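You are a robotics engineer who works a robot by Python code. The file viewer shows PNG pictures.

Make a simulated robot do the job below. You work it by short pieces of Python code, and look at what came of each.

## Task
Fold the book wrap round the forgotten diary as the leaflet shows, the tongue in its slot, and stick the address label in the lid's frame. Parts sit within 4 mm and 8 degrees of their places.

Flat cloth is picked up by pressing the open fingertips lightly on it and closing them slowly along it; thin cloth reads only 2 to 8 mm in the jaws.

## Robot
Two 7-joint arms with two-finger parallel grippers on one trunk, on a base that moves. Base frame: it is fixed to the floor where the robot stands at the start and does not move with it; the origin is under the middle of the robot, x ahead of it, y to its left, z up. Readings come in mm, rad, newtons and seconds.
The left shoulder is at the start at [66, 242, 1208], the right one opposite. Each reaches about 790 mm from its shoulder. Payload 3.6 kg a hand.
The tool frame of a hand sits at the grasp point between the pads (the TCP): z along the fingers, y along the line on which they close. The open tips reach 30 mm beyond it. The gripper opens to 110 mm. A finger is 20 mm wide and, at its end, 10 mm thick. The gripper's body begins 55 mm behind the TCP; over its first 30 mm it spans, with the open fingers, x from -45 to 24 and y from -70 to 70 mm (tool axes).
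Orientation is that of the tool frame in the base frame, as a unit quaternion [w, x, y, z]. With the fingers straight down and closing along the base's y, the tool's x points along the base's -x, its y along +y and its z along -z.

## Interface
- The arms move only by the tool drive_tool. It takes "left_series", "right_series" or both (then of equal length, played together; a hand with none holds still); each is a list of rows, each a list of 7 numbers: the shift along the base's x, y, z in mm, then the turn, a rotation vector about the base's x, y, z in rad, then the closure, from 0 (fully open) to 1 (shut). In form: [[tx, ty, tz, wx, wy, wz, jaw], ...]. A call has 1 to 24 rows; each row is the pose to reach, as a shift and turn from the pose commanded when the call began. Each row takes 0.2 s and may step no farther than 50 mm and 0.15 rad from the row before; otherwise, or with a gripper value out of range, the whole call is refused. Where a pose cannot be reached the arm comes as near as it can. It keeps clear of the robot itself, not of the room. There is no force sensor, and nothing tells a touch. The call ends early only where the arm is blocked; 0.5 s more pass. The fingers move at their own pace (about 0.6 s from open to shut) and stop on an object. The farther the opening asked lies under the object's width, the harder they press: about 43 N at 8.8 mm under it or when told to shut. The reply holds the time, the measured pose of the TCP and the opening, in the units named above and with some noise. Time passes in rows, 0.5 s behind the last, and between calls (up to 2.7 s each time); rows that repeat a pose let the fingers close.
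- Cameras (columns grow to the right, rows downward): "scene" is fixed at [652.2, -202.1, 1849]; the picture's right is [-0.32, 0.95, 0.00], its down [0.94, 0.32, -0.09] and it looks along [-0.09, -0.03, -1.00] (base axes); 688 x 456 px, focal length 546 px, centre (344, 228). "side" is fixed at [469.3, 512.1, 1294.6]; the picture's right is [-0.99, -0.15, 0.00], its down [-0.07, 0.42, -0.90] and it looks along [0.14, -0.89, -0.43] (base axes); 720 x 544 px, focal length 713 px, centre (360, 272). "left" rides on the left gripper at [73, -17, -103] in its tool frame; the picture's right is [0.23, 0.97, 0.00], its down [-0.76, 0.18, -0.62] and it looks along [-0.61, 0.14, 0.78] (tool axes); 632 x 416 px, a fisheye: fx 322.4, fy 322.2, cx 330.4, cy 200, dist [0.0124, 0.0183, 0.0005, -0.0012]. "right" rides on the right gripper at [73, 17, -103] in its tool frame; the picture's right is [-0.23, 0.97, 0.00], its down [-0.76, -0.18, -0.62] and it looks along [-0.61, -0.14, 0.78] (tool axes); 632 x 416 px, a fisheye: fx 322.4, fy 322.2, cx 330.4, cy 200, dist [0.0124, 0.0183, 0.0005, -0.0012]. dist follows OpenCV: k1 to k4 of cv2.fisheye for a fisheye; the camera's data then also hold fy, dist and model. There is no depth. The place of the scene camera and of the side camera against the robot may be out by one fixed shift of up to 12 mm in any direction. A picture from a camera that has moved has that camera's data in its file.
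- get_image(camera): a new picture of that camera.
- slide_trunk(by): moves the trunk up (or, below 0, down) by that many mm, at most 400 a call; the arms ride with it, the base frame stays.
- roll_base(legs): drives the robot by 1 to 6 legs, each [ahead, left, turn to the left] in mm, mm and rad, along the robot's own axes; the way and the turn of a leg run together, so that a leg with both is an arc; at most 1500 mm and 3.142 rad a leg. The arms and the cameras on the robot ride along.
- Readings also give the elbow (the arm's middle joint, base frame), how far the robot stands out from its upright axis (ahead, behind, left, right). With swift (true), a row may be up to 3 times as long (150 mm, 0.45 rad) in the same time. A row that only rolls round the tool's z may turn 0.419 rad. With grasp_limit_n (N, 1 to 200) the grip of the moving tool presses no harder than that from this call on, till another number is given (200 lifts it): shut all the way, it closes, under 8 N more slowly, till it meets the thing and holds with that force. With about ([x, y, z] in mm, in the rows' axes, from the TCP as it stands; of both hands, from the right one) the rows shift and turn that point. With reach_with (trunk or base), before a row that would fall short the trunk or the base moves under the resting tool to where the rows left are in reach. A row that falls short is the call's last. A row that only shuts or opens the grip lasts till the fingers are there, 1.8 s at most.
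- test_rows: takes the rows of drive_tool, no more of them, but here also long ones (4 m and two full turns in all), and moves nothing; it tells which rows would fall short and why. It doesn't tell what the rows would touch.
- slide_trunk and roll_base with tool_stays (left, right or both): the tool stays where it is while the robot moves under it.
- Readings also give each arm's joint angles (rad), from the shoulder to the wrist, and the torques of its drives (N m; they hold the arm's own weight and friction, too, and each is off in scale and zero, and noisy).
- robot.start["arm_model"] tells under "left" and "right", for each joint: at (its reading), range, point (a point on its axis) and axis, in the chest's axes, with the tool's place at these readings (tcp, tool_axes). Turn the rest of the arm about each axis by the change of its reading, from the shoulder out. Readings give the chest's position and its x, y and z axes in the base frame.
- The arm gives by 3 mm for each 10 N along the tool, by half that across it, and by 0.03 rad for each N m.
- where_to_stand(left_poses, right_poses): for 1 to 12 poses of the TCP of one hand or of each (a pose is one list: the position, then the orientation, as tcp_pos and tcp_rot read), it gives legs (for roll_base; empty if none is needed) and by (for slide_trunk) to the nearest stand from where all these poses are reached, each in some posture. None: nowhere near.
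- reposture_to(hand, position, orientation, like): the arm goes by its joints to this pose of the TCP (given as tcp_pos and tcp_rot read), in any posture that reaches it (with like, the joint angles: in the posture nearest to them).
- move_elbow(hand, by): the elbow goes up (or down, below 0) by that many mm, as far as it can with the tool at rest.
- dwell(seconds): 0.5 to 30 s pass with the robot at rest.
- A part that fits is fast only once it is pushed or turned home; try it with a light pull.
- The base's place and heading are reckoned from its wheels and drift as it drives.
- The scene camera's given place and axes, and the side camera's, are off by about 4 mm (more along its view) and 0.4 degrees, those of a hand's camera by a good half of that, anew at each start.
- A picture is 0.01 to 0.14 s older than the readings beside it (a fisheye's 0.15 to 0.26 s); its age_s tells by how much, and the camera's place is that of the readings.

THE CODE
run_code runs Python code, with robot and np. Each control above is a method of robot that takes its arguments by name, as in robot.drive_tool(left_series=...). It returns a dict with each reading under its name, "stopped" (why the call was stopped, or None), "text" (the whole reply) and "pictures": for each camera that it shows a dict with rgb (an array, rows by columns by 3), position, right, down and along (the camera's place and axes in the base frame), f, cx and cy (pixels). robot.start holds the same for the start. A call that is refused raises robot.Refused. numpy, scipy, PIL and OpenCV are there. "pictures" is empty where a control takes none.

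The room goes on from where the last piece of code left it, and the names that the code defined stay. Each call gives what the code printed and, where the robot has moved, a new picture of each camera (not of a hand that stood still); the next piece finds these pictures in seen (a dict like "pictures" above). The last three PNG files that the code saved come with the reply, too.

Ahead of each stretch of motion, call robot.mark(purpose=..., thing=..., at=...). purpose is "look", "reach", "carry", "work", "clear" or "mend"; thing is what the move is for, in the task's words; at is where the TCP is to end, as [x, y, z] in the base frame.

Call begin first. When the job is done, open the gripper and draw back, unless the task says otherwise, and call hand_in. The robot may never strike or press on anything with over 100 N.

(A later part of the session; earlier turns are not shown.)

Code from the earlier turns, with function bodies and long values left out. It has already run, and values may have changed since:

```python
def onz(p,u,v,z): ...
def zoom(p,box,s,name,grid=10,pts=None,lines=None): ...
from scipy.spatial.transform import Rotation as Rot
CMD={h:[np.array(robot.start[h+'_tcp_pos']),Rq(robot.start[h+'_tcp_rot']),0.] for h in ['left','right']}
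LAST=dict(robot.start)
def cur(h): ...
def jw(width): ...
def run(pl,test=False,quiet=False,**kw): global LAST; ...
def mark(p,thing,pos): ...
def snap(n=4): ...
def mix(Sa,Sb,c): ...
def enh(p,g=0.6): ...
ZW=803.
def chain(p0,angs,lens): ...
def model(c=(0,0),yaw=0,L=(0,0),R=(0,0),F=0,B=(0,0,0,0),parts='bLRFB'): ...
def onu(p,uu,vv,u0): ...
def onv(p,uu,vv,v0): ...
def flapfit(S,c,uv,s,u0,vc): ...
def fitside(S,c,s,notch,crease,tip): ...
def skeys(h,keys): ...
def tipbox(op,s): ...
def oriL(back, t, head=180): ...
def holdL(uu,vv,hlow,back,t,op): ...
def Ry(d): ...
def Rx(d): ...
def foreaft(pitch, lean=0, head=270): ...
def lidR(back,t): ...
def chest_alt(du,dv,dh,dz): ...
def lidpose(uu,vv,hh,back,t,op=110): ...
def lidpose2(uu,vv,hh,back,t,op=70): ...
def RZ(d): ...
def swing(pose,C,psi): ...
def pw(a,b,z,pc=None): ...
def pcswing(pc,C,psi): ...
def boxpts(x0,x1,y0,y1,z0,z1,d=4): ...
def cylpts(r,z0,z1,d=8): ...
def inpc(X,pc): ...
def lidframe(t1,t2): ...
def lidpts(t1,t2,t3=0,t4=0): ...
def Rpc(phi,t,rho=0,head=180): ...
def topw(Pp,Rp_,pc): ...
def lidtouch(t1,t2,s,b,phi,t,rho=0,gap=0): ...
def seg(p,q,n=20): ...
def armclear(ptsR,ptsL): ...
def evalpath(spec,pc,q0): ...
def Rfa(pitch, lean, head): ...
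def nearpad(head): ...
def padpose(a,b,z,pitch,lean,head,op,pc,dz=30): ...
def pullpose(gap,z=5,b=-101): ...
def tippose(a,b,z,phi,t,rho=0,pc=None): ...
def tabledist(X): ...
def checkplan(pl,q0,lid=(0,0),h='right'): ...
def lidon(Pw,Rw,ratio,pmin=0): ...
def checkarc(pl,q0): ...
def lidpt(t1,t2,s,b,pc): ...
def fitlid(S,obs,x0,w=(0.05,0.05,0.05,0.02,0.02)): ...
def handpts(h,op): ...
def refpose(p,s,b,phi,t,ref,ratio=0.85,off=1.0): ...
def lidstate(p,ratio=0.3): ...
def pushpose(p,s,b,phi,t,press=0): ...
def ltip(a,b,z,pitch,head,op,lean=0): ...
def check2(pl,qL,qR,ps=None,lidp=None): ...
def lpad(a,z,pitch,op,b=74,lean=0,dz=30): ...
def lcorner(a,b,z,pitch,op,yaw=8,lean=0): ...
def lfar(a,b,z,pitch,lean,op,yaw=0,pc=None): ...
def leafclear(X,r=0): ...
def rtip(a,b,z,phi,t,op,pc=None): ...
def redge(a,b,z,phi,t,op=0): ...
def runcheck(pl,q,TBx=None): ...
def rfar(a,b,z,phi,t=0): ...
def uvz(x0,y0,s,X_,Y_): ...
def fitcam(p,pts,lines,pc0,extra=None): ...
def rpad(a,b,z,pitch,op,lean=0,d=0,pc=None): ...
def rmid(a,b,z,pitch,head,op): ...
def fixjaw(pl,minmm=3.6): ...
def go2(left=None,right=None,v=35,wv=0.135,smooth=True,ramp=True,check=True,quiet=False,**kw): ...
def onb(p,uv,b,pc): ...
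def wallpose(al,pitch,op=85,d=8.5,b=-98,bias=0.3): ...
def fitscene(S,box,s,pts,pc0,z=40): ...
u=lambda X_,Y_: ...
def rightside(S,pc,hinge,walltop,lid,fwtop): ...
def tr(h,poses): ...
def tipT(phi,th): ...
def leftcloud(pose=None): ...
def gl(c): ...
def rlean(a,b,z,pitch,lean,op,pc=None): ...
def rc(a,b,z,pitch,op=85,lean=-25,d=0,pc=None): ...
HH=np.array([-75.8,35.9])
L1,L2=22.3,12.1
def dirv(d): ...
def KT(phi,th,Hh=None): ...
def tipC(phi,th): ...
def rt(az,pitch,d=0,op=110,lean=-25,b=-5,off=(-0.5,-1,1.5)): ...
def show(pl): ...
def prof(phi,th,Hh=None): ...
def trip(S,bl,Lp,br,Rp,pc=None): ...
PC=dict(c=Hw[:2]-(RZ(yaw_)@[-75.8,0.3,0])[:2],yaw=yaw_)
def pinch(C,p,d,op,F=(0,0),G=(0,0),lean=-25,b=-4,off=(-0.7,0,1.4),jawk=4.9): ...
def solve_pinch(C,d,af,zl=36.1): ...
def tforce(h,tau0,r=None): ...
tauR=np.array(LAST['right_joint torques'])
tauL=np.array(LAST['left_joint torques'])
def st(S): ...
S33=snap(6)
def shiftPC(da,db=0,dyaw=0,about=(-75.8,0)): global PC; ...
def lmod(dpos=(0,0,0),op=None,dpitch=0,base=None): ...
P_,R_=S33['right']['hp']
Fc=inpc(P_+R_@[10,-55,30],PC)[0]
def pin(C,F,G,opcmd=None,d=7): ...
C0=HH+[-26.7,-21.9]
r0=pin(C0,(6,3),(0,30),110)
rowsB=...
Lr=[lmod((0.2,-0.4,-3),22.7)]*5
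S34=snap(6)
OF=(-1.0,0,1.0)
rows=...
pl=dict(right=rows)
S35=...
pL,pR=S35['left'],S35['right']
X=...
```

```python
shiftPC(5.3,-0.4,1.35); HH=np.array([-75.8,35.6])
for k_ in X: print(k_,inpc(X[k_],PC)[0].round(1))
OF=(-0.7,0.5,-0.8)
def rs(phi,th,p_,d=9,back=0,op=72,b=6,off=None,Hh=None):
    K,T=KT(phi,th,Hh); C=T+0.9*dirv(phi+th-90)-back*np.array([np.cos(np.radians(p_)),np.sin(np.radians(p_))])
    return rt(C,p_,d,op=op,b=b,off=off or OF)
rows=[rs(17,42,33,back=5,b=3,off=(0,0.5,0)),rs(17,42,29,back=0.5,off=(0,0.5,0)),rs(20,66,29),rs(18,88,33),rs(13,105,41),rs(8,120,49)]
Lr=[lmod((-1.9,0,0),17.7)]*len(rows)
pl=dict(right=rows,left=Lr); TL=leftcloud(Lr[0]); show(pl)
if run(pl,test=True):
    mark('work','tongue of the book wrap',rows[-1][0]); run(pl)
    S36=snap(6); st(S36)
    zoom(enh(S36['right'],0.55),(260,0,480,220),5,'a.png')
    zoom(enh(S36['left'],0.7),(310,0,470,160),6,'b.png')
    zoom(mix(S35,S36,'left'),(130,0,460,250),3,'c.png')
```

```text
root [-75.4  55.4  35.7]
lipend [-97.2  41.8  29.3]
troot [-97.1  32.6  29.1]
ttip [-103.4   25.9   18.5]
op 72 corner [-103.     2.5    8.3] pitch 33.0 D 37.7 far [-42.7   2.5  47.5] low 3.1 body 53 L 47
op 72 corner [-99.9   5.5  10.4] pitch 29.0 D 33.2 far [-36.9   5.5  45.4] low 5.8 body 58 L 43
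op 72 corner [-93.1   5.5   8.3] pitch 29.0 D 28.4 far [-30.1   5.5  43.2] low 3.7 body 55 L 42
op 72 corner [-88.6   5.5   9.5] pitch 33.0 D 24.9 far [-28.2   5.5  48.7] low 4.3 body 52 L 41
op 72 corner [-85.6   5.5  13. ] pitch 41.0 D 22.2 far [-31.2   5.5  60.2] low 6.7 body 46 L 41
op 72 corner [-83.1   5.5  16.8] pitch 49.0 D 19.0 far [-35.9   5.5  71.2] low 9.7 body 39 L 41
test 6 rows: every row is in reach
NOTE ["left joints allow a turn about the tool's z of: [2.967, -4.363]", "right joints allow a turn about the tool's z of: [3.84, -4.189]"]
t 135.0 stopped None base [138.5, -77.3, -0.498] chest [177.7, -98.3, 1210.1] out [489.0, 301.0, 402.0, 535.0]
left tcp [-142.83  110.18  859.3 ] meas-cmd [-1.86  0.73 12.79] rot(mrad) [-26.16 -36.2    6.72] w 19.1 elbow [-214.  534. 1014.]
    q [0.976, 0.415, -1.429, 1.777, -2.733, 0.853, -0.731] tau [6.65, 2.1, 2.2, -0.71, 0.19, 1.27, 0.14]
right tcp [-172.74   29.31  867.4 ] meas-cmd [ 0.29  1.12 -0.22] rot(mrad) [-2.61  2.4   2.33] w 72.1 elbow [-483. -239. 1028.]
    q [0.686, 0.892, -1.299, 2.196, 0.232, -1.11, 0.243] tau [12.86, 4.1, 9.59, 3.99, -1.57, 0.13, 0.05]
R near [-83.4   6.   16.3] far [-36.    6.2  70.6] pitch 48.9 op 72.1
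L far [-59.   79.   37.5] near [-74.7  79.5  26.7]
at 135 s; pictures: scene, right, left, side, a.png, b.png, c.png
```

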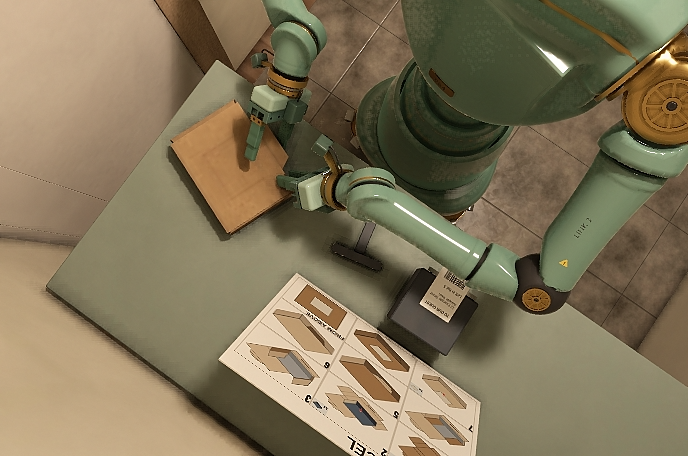

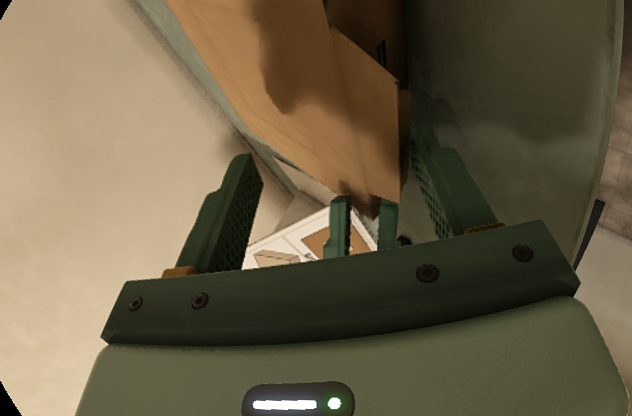

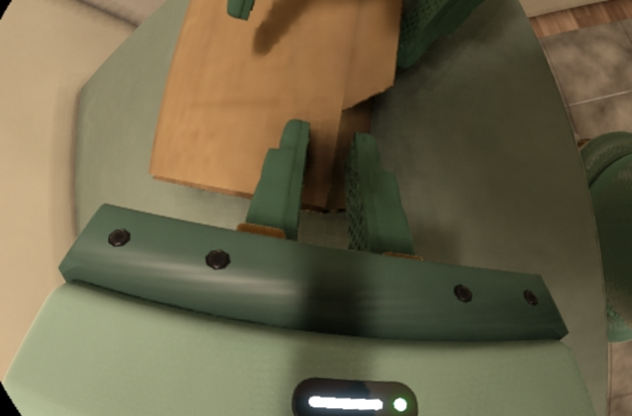

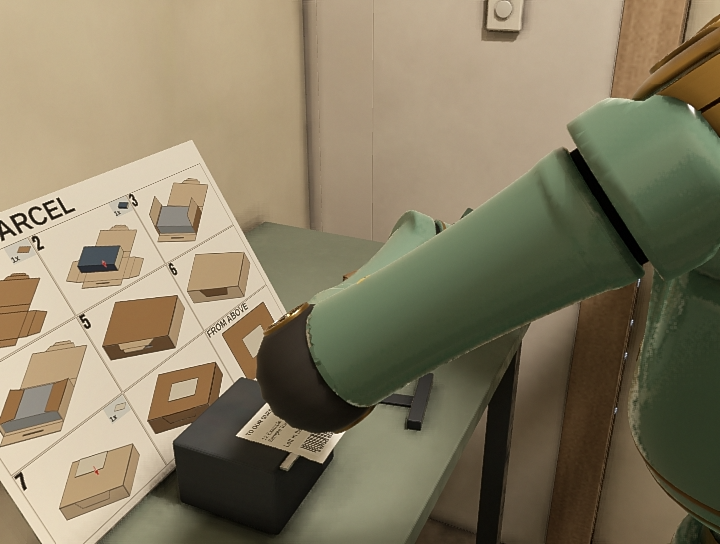

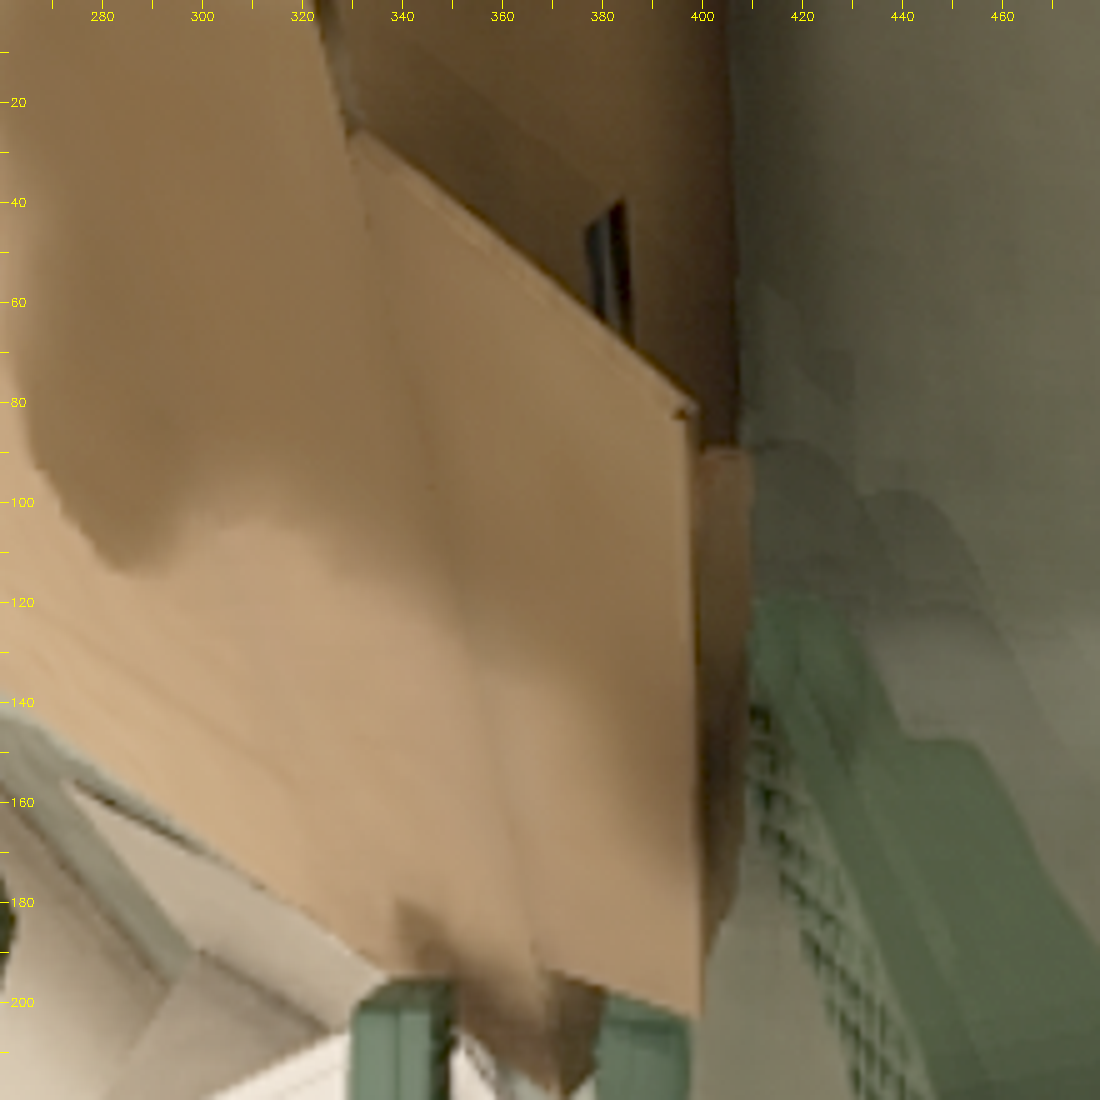

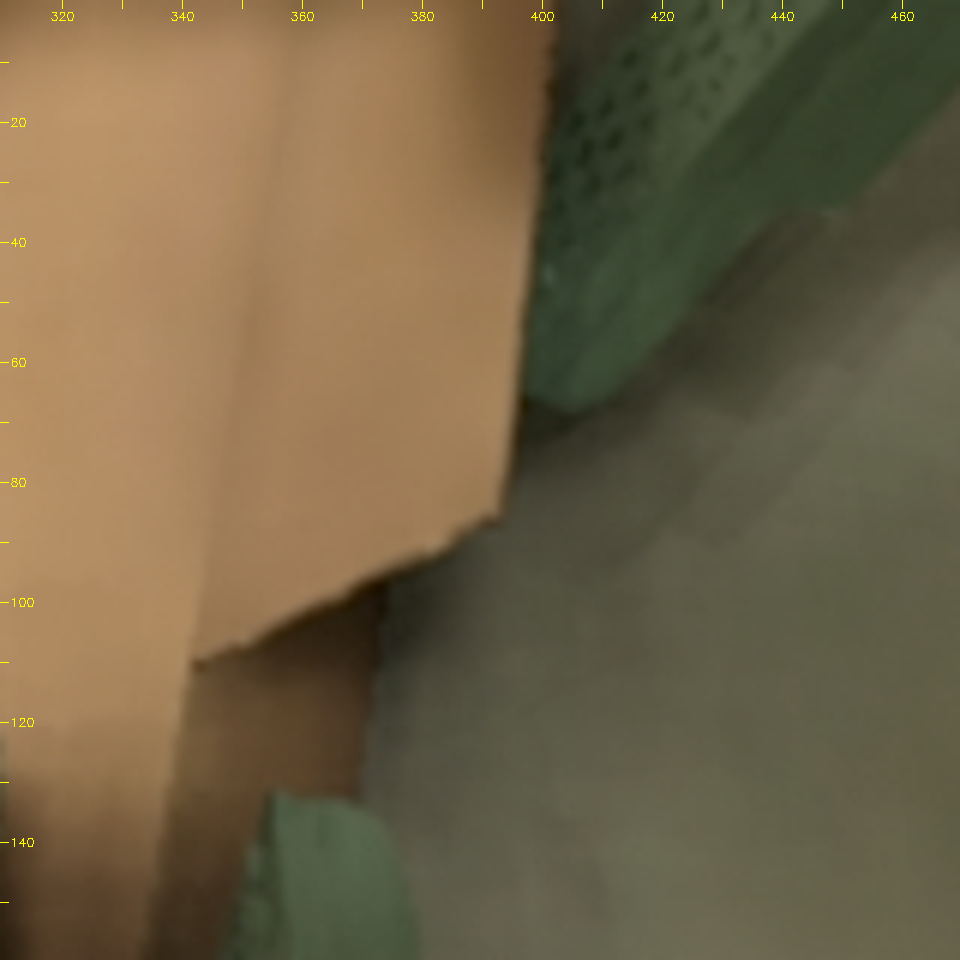

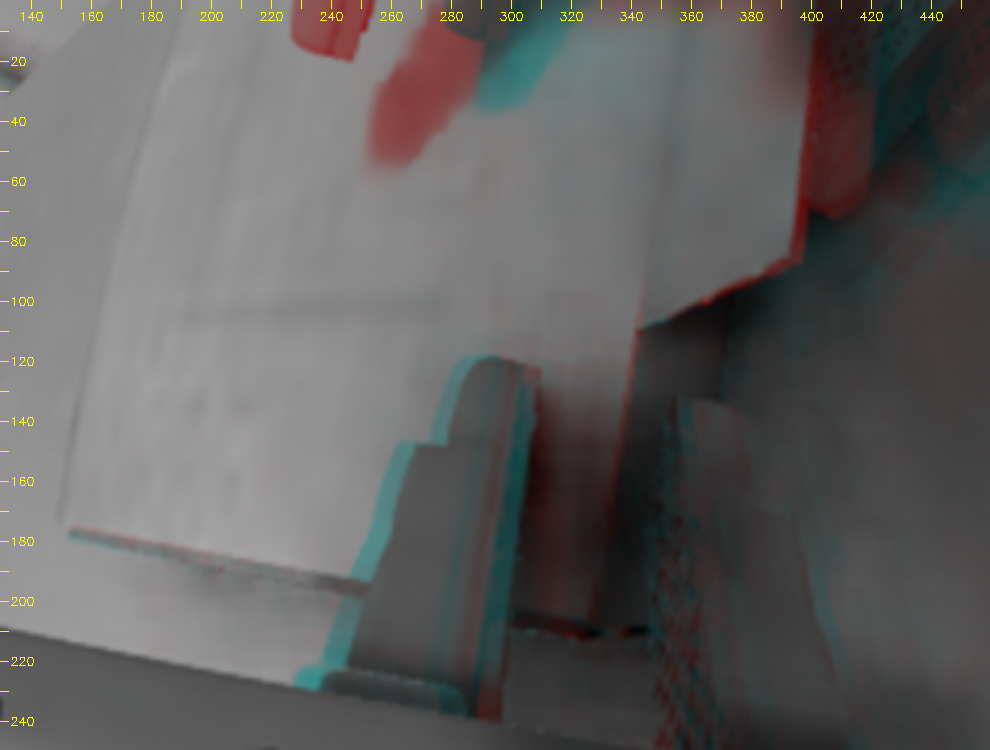

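```python
pL,pR=S36['left'],S36['right']
X=trip(S36,(310,0,6),dict(root=(190,662),lipend=(502,515)),(260,0,5),dict(root=(548,972),lipend=(700,1018)))
for k_,XY,b_ in [('root',(347,137),-55),('lipend top',(686,420),-42),('lipend low',(700,403),-42),('ttip',(752,452),-26.3),('ttip L',(733,905),26.3),('slot up',(583,230),-33.3),('slot low',(624,197),-33.3)]: print(k_,onb(pR,uvz(260,0,5,*XY),b_,PC).round(1))
print('hinge R',[inpc(onz(pR,*uvz(260,0,5,*XY),ZW-3.5),PC)[0].round(1) for XY in [(727,5),(738,220),(741,430)]],'L',[inpc(onz(pL,*uvz(310,0,6,*XY),ZW-3.5),PC)[0].round(1) for XY in [(385,600),(362,780)]])
print('lid edge R',[inpc(onz(pR,*uvz(260,0,5,*XY),ZW+36.6),PC)[0].round(1) for XY in [(313,5),(347,137)]],'L',[inpc(onz(pL,*uvz(310,0,6,*XY),ZW+36.6),PC)[0].round(1) for XY in [(190,662),(143,940)]])
print(inpc(pR['position'],PC))
zoom(enh(pR,0.5),(310,0,420,110),9,'a.png')
zoom(enh(pL,0.5),(310,100,390,220),8,'b.png')
```

```text
root [-75.4  54.8  38.2] [[0.4, 0.2], [-0.4, -0.1]]
lipend [-97.   41.6  36.6] [[-1.3, -0.4], [1.1, 0.4]]
root [-75.1 -55.   38.7]
lipend top [-97.3 -42.   37.2]
lipend low [-97.2 -42.   35.6]
ttip [-93.  -26.3  24.5]
ttip L [-96.1  26.3  31.1]
slot up [-73.5 -33.3  17.9]
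slot low [-73.6 -33.3  12.9]
hinge R [array([-72.1, -41.8,  -3.5]), array([-72.2, -20.2,  -3.5]), array([-72. ,   6. ,  -3.5])] L [array([-73.6,  35.2,  -3.5]), array([-73.9,  53.5,  -3.5])]
lid edge R [array([-72.5, -62.4,  36.6]), array([-72.5, -52.9,  36.6])] L [array([-74.3,  54.2,  36.6]), array([-74.1,  76.1,  36.6])]
[[-139.62 -108.3    90.73]]
at 135 s; pictures: a.png, b.png
```

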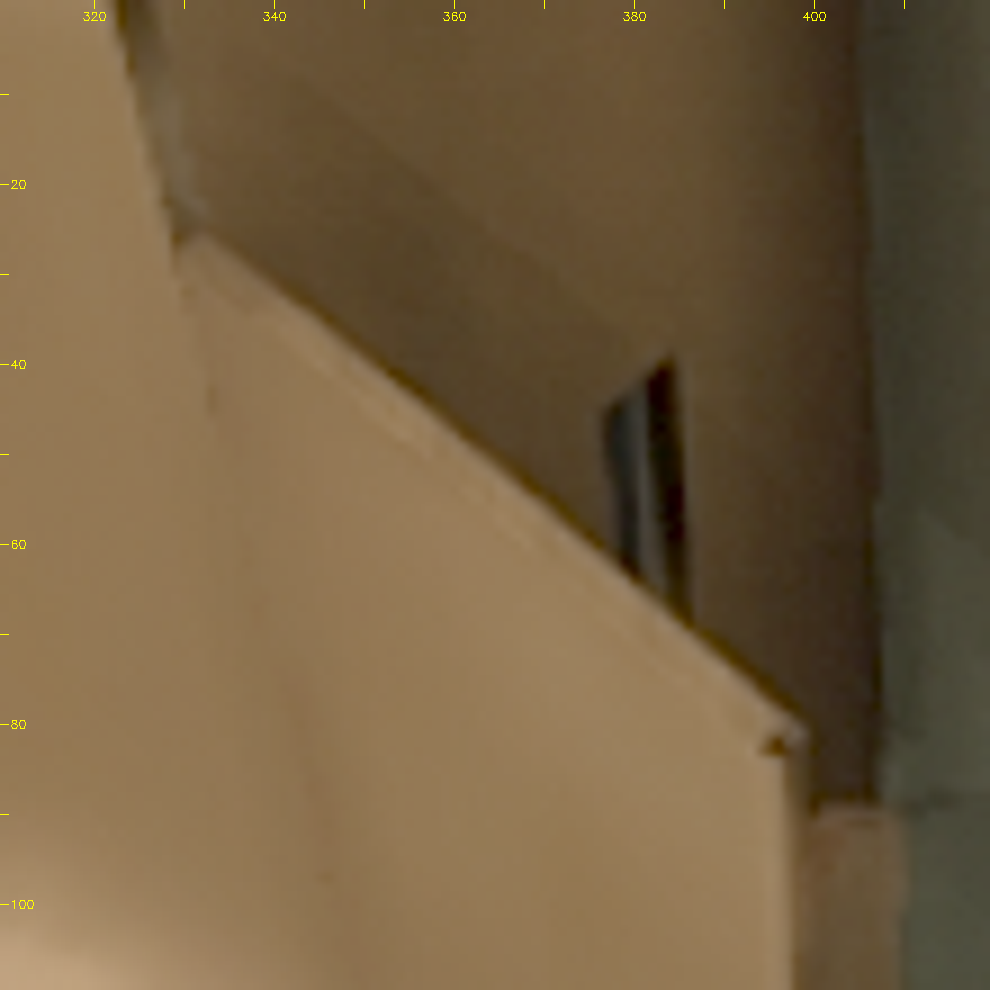

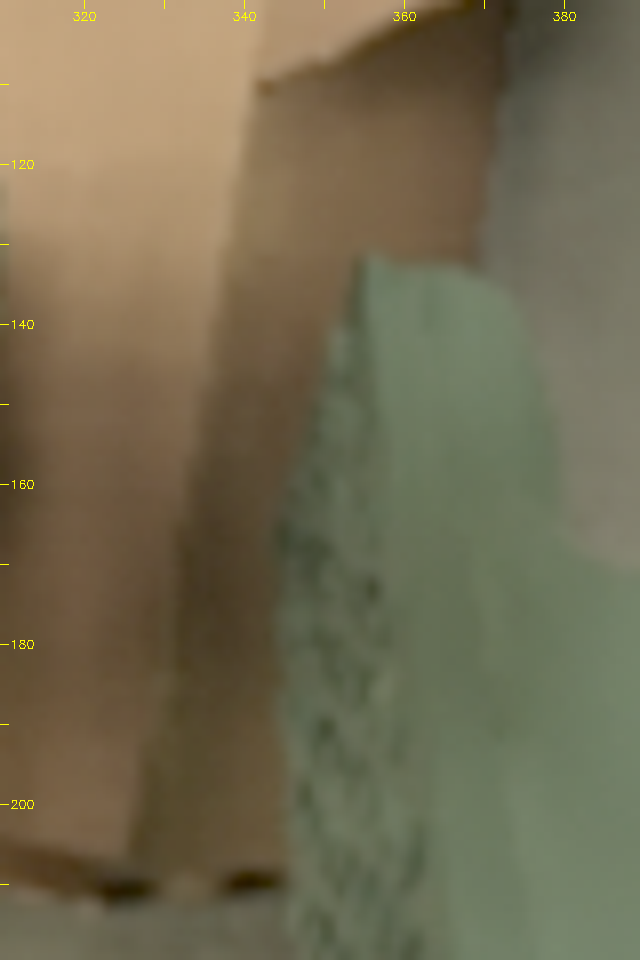

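```python
OF=(-0.3,0.5,-0.5)
rows=[rt((-91.2,26.6),53,11.6,op=72,b=6,off=OF),rt((-89.4,28.8),56.5,11.2,op=72,b=6,off=OF),rt((-87.7,31.0),60,10.8,op=72,b=6,off=OF)]
pl=dict(right=rows); show(pl)
if run(pl,test=True):
    mark('work','tongue of the book wrap',rows[-1][0]); run(pl)
    S37=snap(6); st(S37)
    zoom(enh(S37['right'],0.55),(260,0,480,220),5,'a.png')
    zoom(enh(S37['left'],0.7),(310,0,470,160),6,'b.png')
    zoom(enh(S37['right'],0.5),(330,0,440,130),8,'c.png')
```

```text
op 72 corner [-81.1   5.5  19.7] pitch 53.0 D 15.9 far [-37.7   5.5  77.2] low 12.1 body 37 L 41
op 72 corner [-79.2   5.5  22.7] pitch 56.5 D 12.6 far [-39.4   5.5  82.8] low 14.8 body 35 L 41
op 72 corner [-77.4   5.5  25.7] pitch 60.0 D 9.4 far [-41.4   5.5  88.1] low 17.5 body 33 L 41
test 3 rows: every row is in reach
NOTE ["right joints allow a turn about the tool's z of: [4.014, -4.363]"]
t 135.9 stopped None base [138.6, -77.2, -0.498] chest [177.9, -98.3, 1210.1] out [486.0, 301.0, 402.0, 533.0]
left tcp [-142.74  110.21  859.3 ] meas-cmd [-1.77  0.76 12.79] rot(mrad) [-26.16 -36.2    6.72] w 19.1 elbow [-214.  534. 1014.]
    q [0.976, 0.417, -1.429, 1.777, -2.733, 0.853, -0.731] tau [7.06, 1.62, 1.42, -0.74, 0.26, 1.25, 0.04]
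right tcp [-175.88   29.32  874.6 ] meas-cmd [ 0.38 -0.07 -1.03] rot(mrad) [4.62 6.06 3.31] w 72.1 elbow [-498. -232. 1014.]
    q [0.586, 0.883, -1.285, 2.199, -0.082, -1.101, 0.305] tau [11.33, 3.4, 8.19, 3.91, -1.77, -0.26, 0.04]
R near [-76.6   5.9  24.3] far [-40.2   6.   86.5] pitch 59.6 op 72.1
L far [-58.9  79.1  37.5] near [-74.6  79.6  26.6]
at 136 s; pictures: scene, right, side, a.png, b.png, c.png
```

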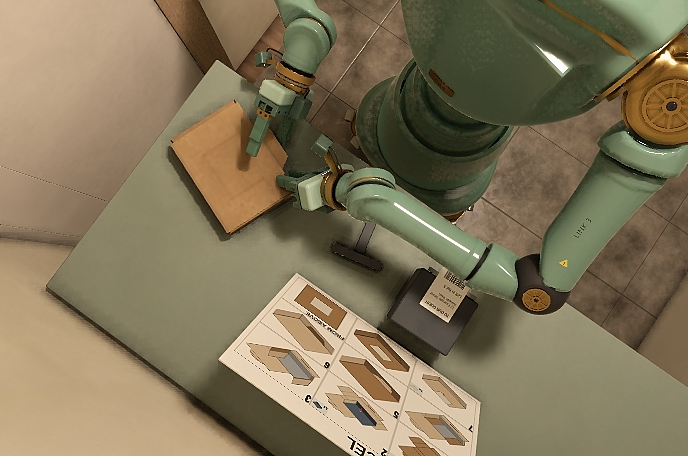

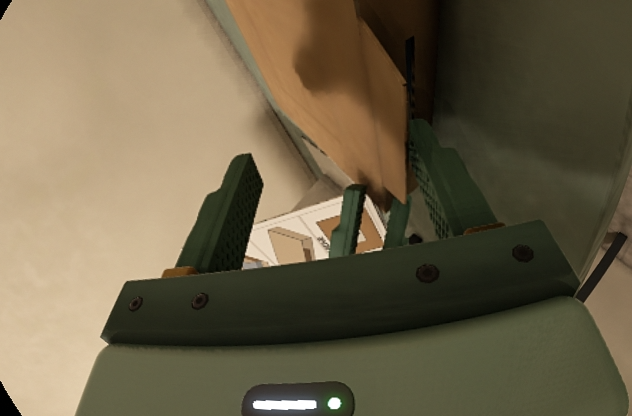

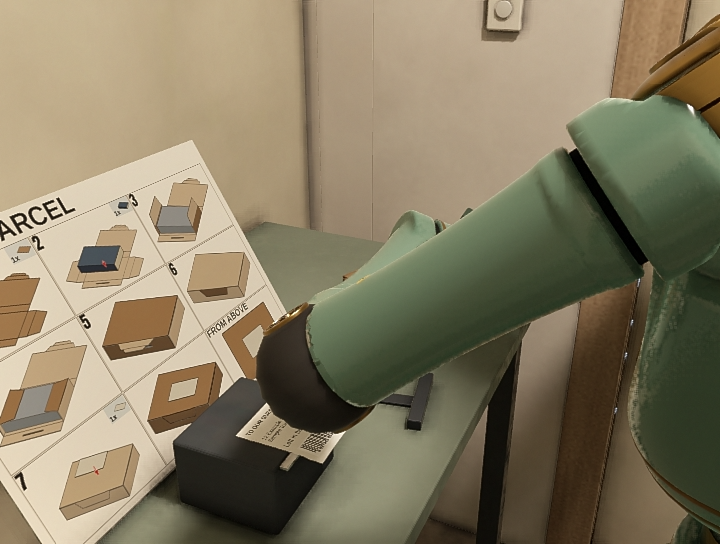

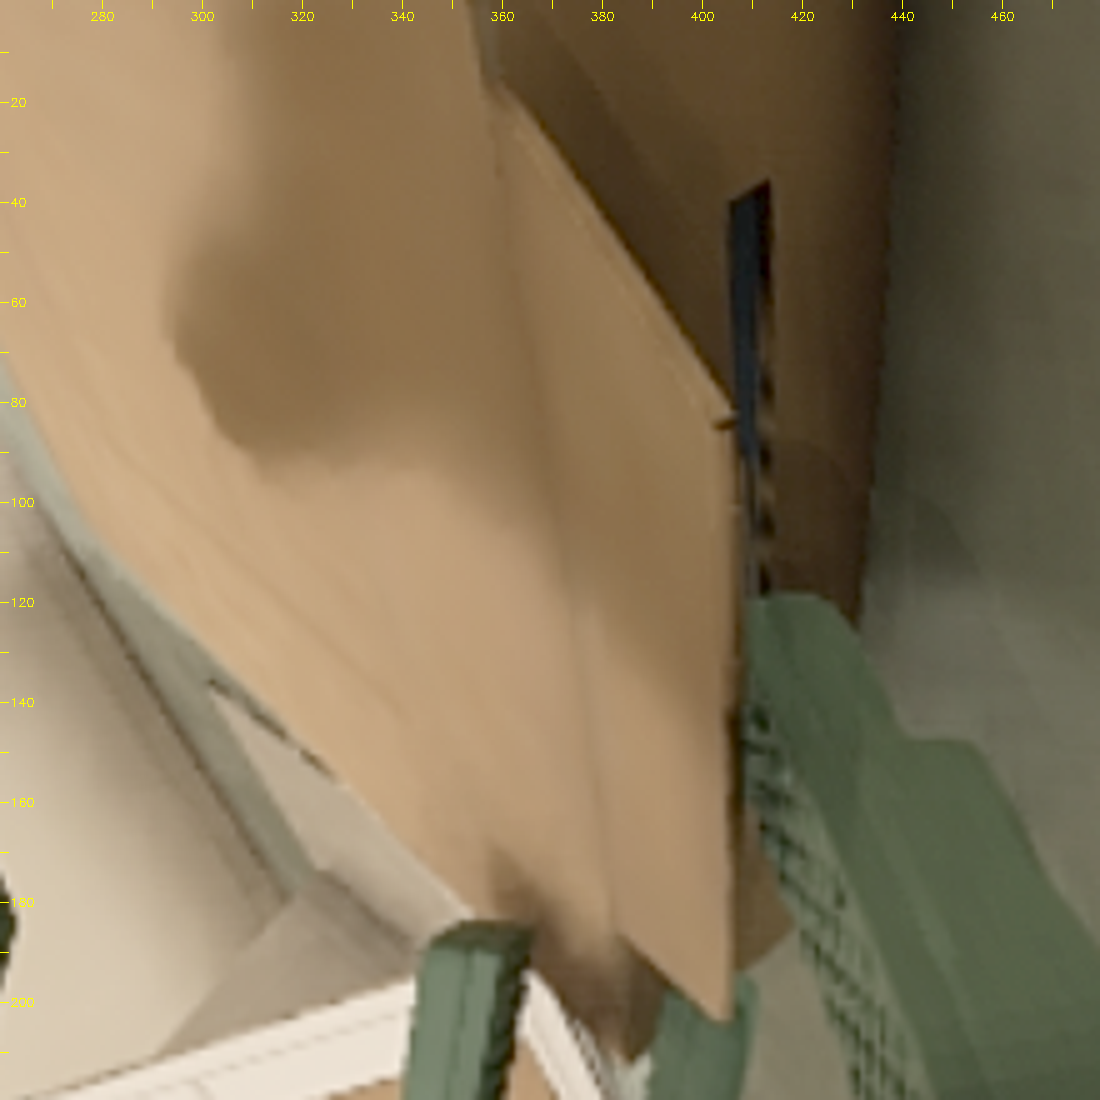

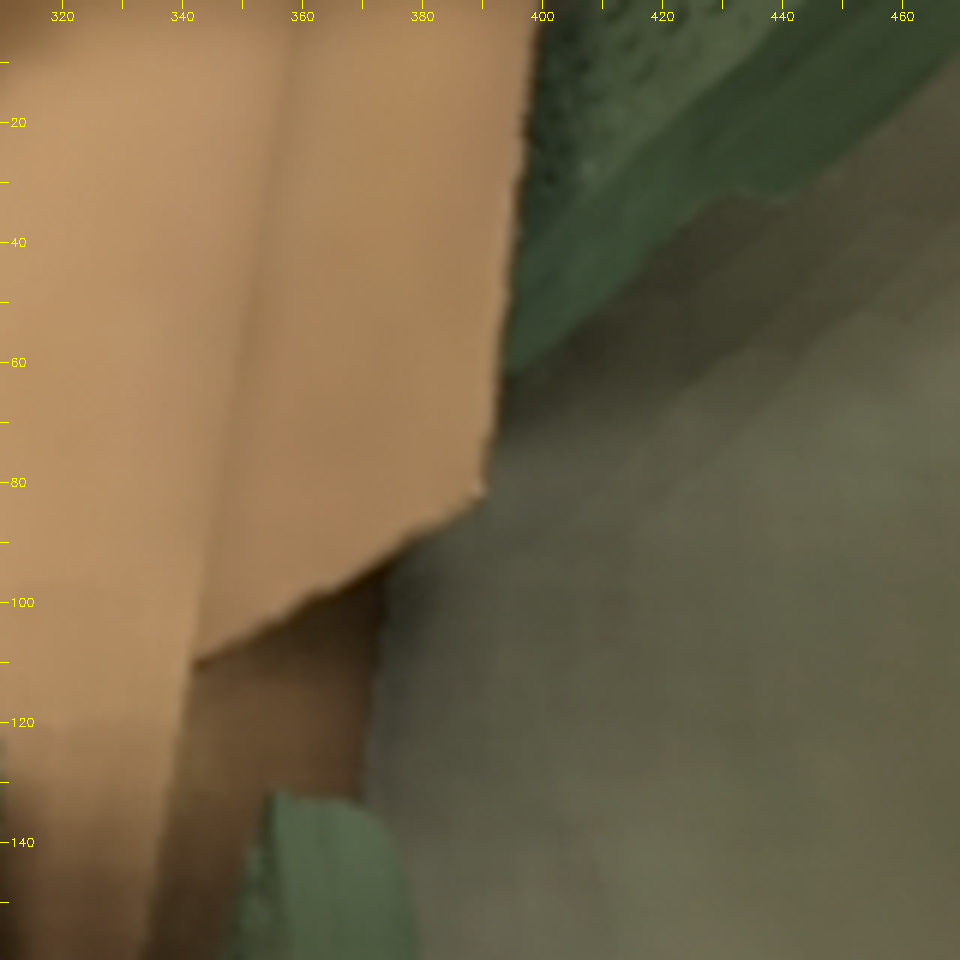

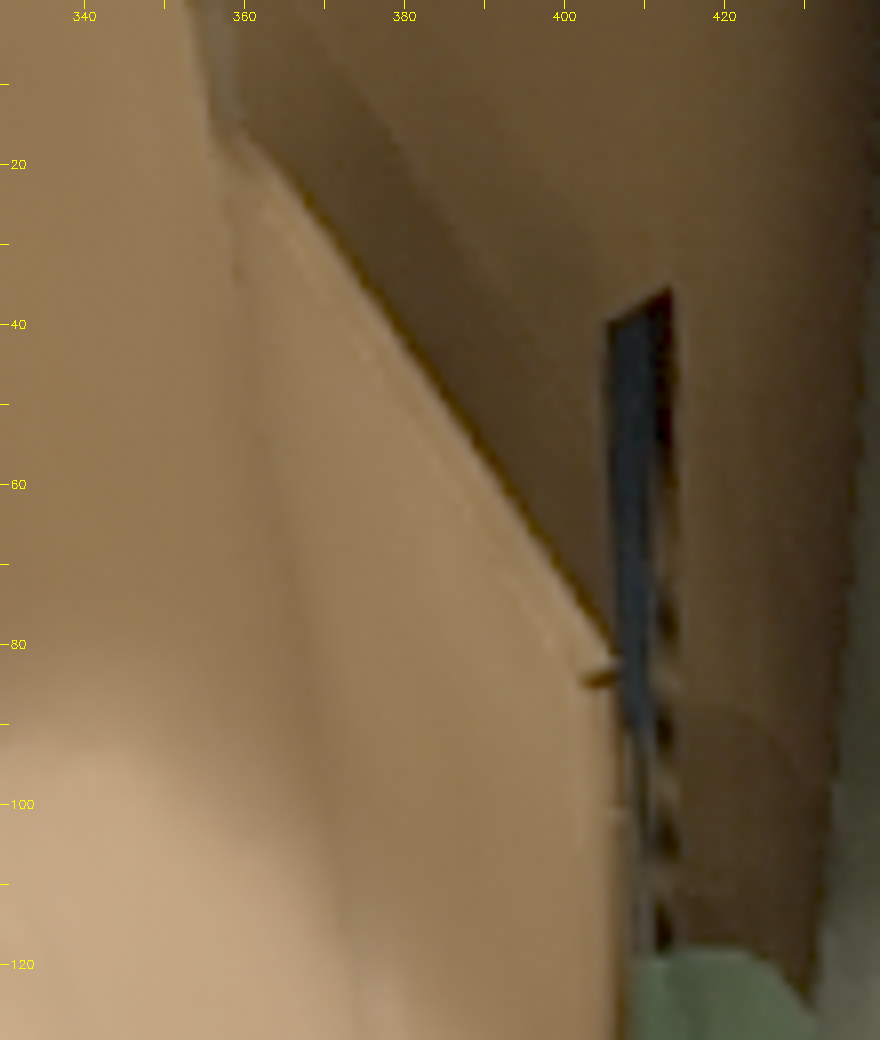

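```python
pL,pR=S37['left'],S37['right']
X=trip(S37,(310,0,6),dict(root=(190,662),lipend=(484,492)),(260,0,5),dict(root=(615,930),lipend=(728,1020)))
for k_,XY,b_ in [('root',(218,152),-55),('lipend top',(585,690),-42),('lipend low',(622,660),-42),('ttip',(630,735),-26.3),('slot up',(607,322),-33.3),('slot low',(671,287),-33.3)]: print(k_,onb(pR,uvz(330,0,8,*XY),b_,PC).round(1))
P_,R_=pR['hp']; Nc=inpc(P_+R_@[10,36,30],PC)[0][[0,2]]; n=((RZ(PC['yaw']).T@R_)@[0,-1,0])[[0,2]]
for Hh in ([-75.2,37.6],):
    D=(np.array(Hh)-Nc)@n; pp=np.degrees(np.arctan2(n[1],n[0]))
    for ph in (-3,-6,-9,-12): print(Hh,ph,'D %.1f'%D,'theta %.1f'%(np.degrees(np.arccos((D-0.9-L1*np.cos(np.radians(ph-pp)))/L2))+pp-ph))
```

```text
root [-74.5  54.5  38. ] [[-1.0, -0.4], [0.8, 0.3]]
lipend [-96.2  41.1  39.9] [[-1.8, -0.6], [1.4, 0.8]]
root [-75.4 -55.   39.4]
lipend top [-95.9 -42.   41.4]
lipend low [-95.7 -42.   39.4]
ttip [-87.6 -26.3  31.3]
slot up [-72.2 -33.3  17.5]
slot low [-72.4 -33.3  13.3]
[-75.2, 37.6] -3 D 12.2 theta 147.8
[-75.2, 37.6] -6 D 12.2 theta 145.8
[-75.2, 37.6] -9 D 12.2 theta 143.6
[-75.2, 37.6] -12 D 12.2 theta 141.1
at 136 s; pictures: none, as the robot has not moved
```

```python
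rows=[rt((-87.3,32.0),62,10.2,op=72,b=6,off=OF),rt((-87.3,32.0),62,10.2,op=72,b=6,off=OF),rt((-92,26),58,10,op=72,b=6,off=OF),rt((-97,21),52,9,op=72,b=5,off=OF),rt((-102,21),45,8,op=72,b=4,off=OF)]
pl=dict(right=rows); show(pl)
if run(pl,test=True):
    mark('work','tongue of the book wrap',rows[-1][0]); run(pl)
    S38=snap(6); st(S38)
    zoom(enh(S38['right'],0.55),(240,0,460,220),5,'a.png')
    zoom(enh(S38['left'],0.7),(310,0,470,160),6,'b.png')
    zoom(enh(S38['right'],0.5),(280,0,400,130),8,'c.png')
```

```text
op 72 corner [-77.4   5.5  27.4] pitch 62.0 D 8.0 far [-43.6   5.5  91. ] low 19.0 body 32 L 41
op 72 corner [-77.4   5.5  27.4] pitch 62.0 D 8.0 far [-43.6   5.5  91. ] low 19.0 body 32 L 41
op 72 corner [-82.6   5.5  20.8] pitch 58.0 D 16.1 far [-44.5   5.5  81.9] low 12.8 body 32 L 41
op 72 corner [-89.1   4.5  15.5] pitch 52.0 D 24.0 far [-44.7   4.5  72.3] low 8.0 body 36 L 42
op 72 corner [-95.5   3.5  15.3] pitch 45.0 D 28.3 far [-44.6   3.5  66.3] low 8.6 body 46 L 45
test 5 rows: every row is in reach
NOTE ["right joints allow a turn about the tool's z of: [4.014, -4.189]"]
t 137.4 stopped None base [138.5, -77.2, -0.498] chest [177.7, -98.1, 1210.6] out [486.0, 301.0, 402.0, 538.0]
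left tcp [-142.64  110.24  859.3 ] meas-cmd [-1.67  0.79 12.79] rot(mrad) [-26.16 -36.2    6.72] w 19.1 elbow [-217.  530. 1012.]
    q [0.974, 0.415, -1.429, 1.775, -2.731, 0.852, -0.733] tau [6.68, 2.23, 1.61, -0.56, 0.32, 1.44, 0.1]
right tcp [-183.43   29.48  865.4 ] meas-cmd [-1.18 -0.01 -0.62] rot(mrad) [ 0.22 -0.32  0.21] w 72.2 elbow [-483. -239. 1030.]
    q [0.703, 0.908, -1.306, 2.218, 0.328, -1.129, 0.241] tau [12.29, 3.32, 6.97, 3.01, -0.71, 0.19, -0.01]
R near [-96.3   3.4  14.6] far [-45.2   3.4  65.5] pitch 44.9 op 72.2
L far [-58.8  79.1  37.5] near [-74.5  79.6  26.6]
at 137 s; pictures: scene, right, side, a.png, b.png, c.png
```

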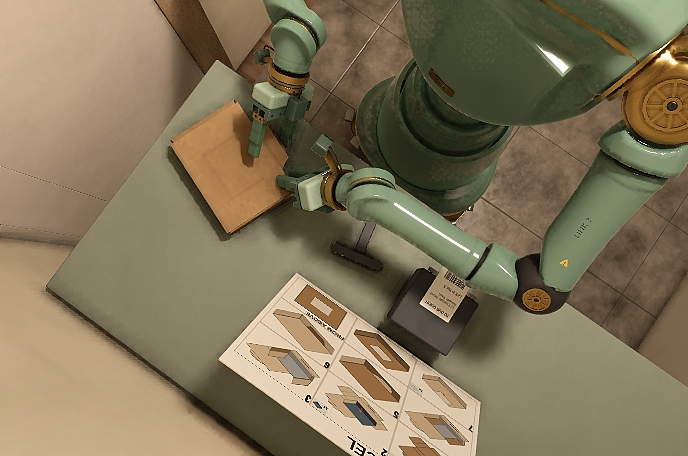

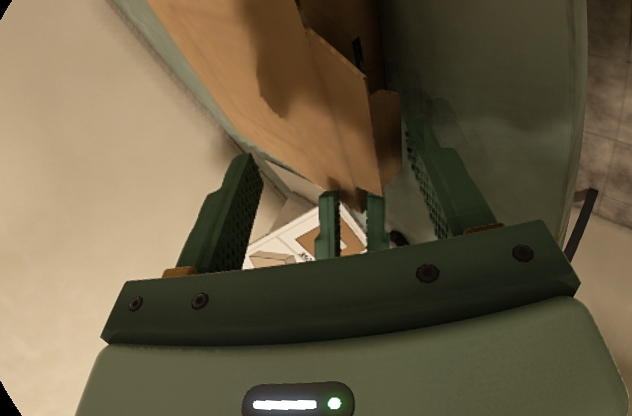

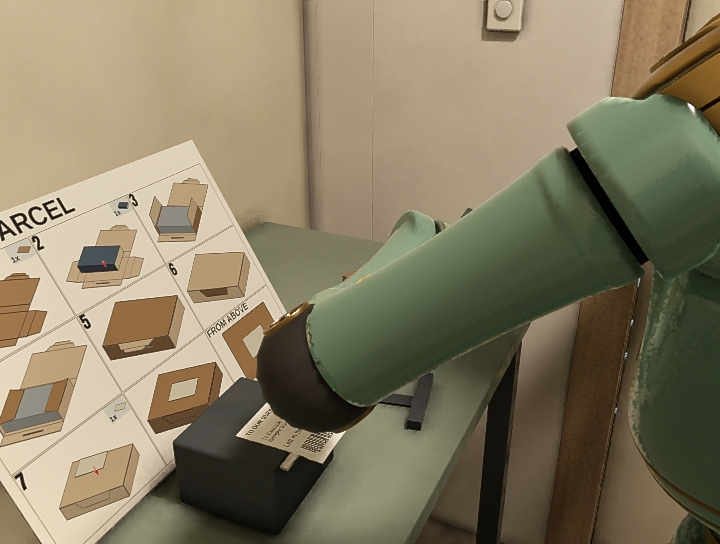

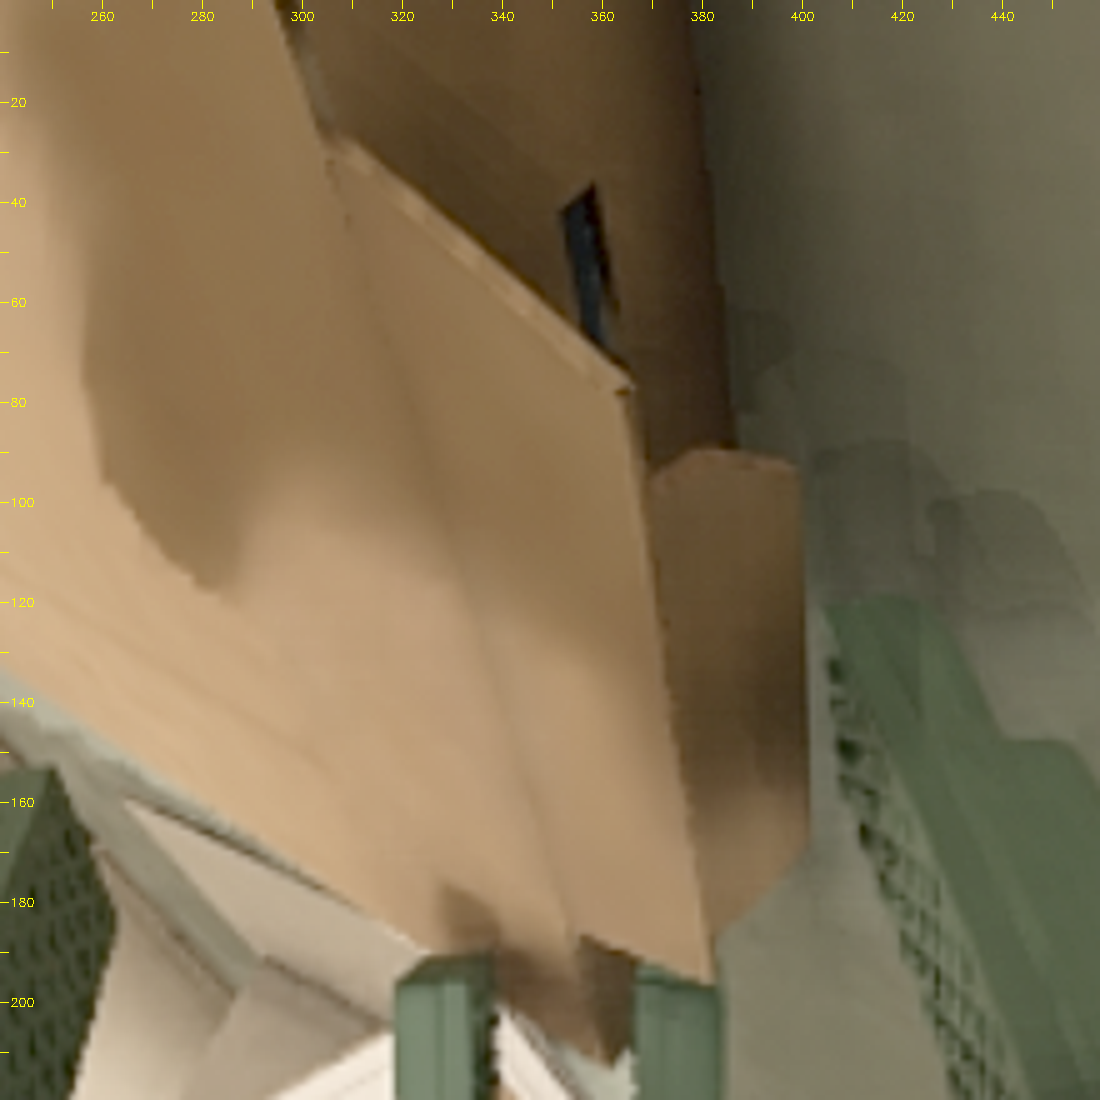

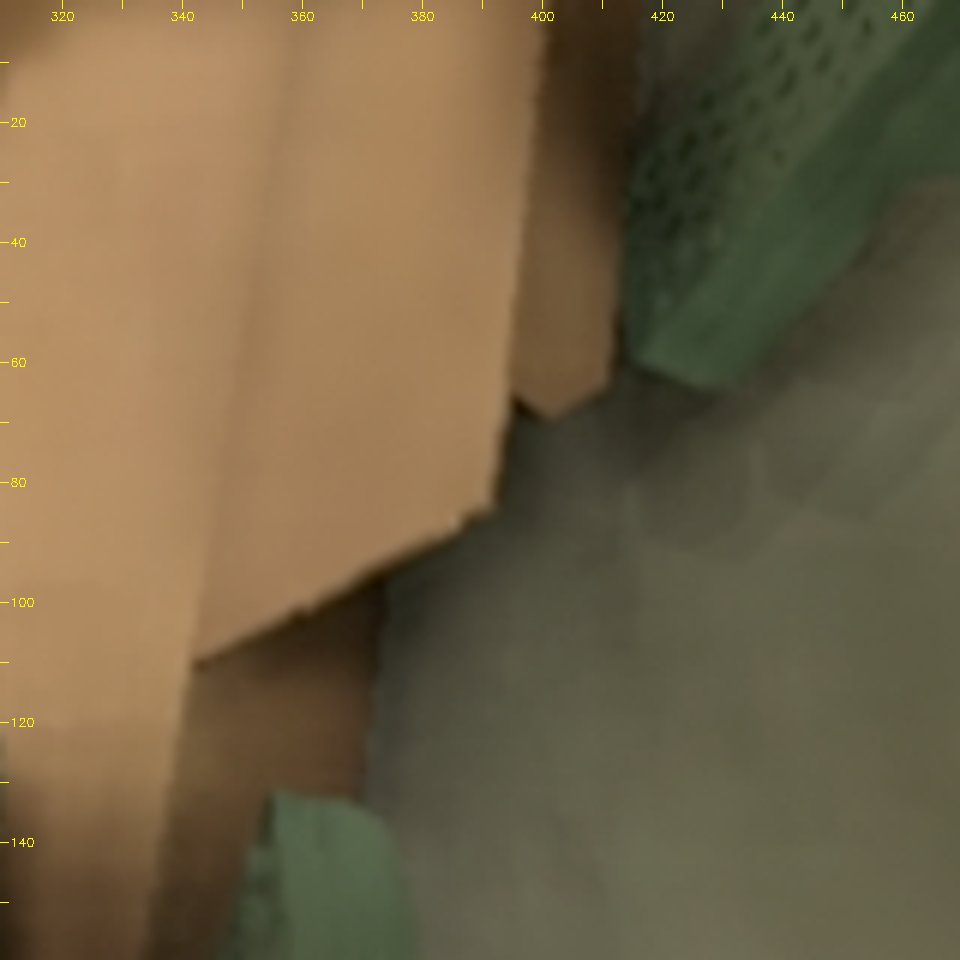

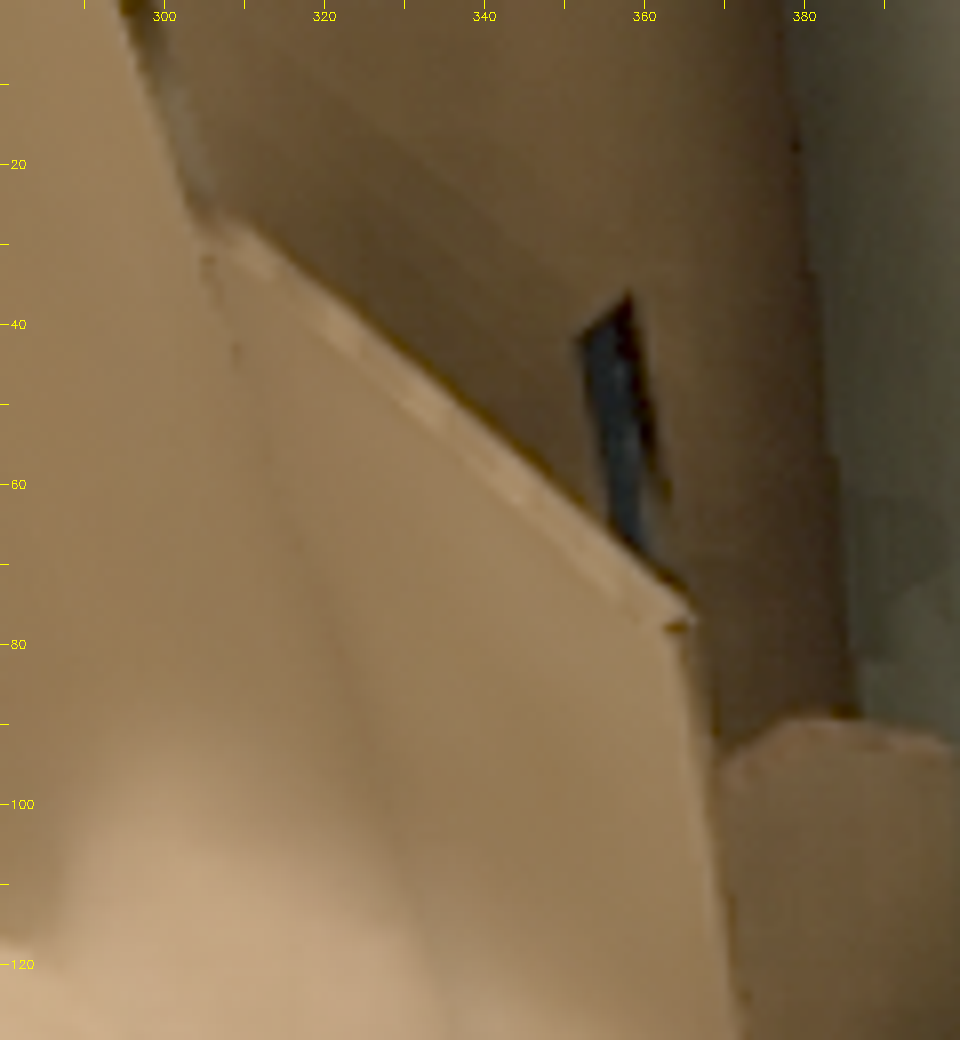

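```python
pL,pR=S38['left'],S38['right']
X=trip(S38,(310,0,6),dict(root=(190,662),lipend=(495,508),ttip=(610,385),tsh=(553,420)),(240,0,5),dict(root=(582,935),lipend=(715,985),ttip=(808,850),tsh=(758,910)))
for k_,XY,b_ in [('root',(205,245),-55),('lipend top',(668,635),-42),('lipend low',(697,612),-42),('slot up',(574,340),-33.3),('slot low',(630,288),-33.3)]: print(k_,onb(pR,uvz(280,0,8,*XY),b_,PC).round(1))
for k_,XY,b_ in [('troot',(648,487),-32.3),('tsh',(700,458),-32.3),('ttip',(798,470),-26.3)]: print(k_,onb(pR,uvz(240,0,5,*XY),b_,PC).round(1))
P_,R_=pR['hp']; Nc=inpc(P_+R_@[10,36,30],PC)[0][[0,2]]; n=((RZ(PC['yaw']).T@R_)@[0,-1,0])[[0,2]]
print('gap tip-pad',(inpc(X['ttip'],PC)[0][[0,2]]-Nc)@n)
zoom(enh(pR,0.5),(360,80,440,200),9,'a.png')
zoom(enh(pL,0.5),(380,0,450,90),11,'b.png')
```

```text
root [-75.3  54.5  36.1] [[2.6, 1.0], [-2.2, -0.3]]
lipend [-97.3  41.5  37. ] [[0.5, 0.2], [-0.4, -0.1]]
ttip [-101.6   25.9   25.6] [[0.3, 0.1], [-0.3, -0.1]]
tsh [-99.2  31.8  31.3] [[0.6, 0.2], [-0.6, -0.2]]
root [-77.4 -55.   37.8]
lipend top [-97.4 -42.   37.7]
lipend low [-97.6 -42.   36.1]
slot up [-74.3 -33.3  15.3]
slot low [-74.2 -33.3  10.5]
troot [-97.3 -32.3  36.1]
tsh [-98.7 -32.3  32.1]
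ttip [-101.7  -26.3   24.9]
gap tip-pad 3.8752271714517033
at 137 s; pictures: a.png, b.png
```

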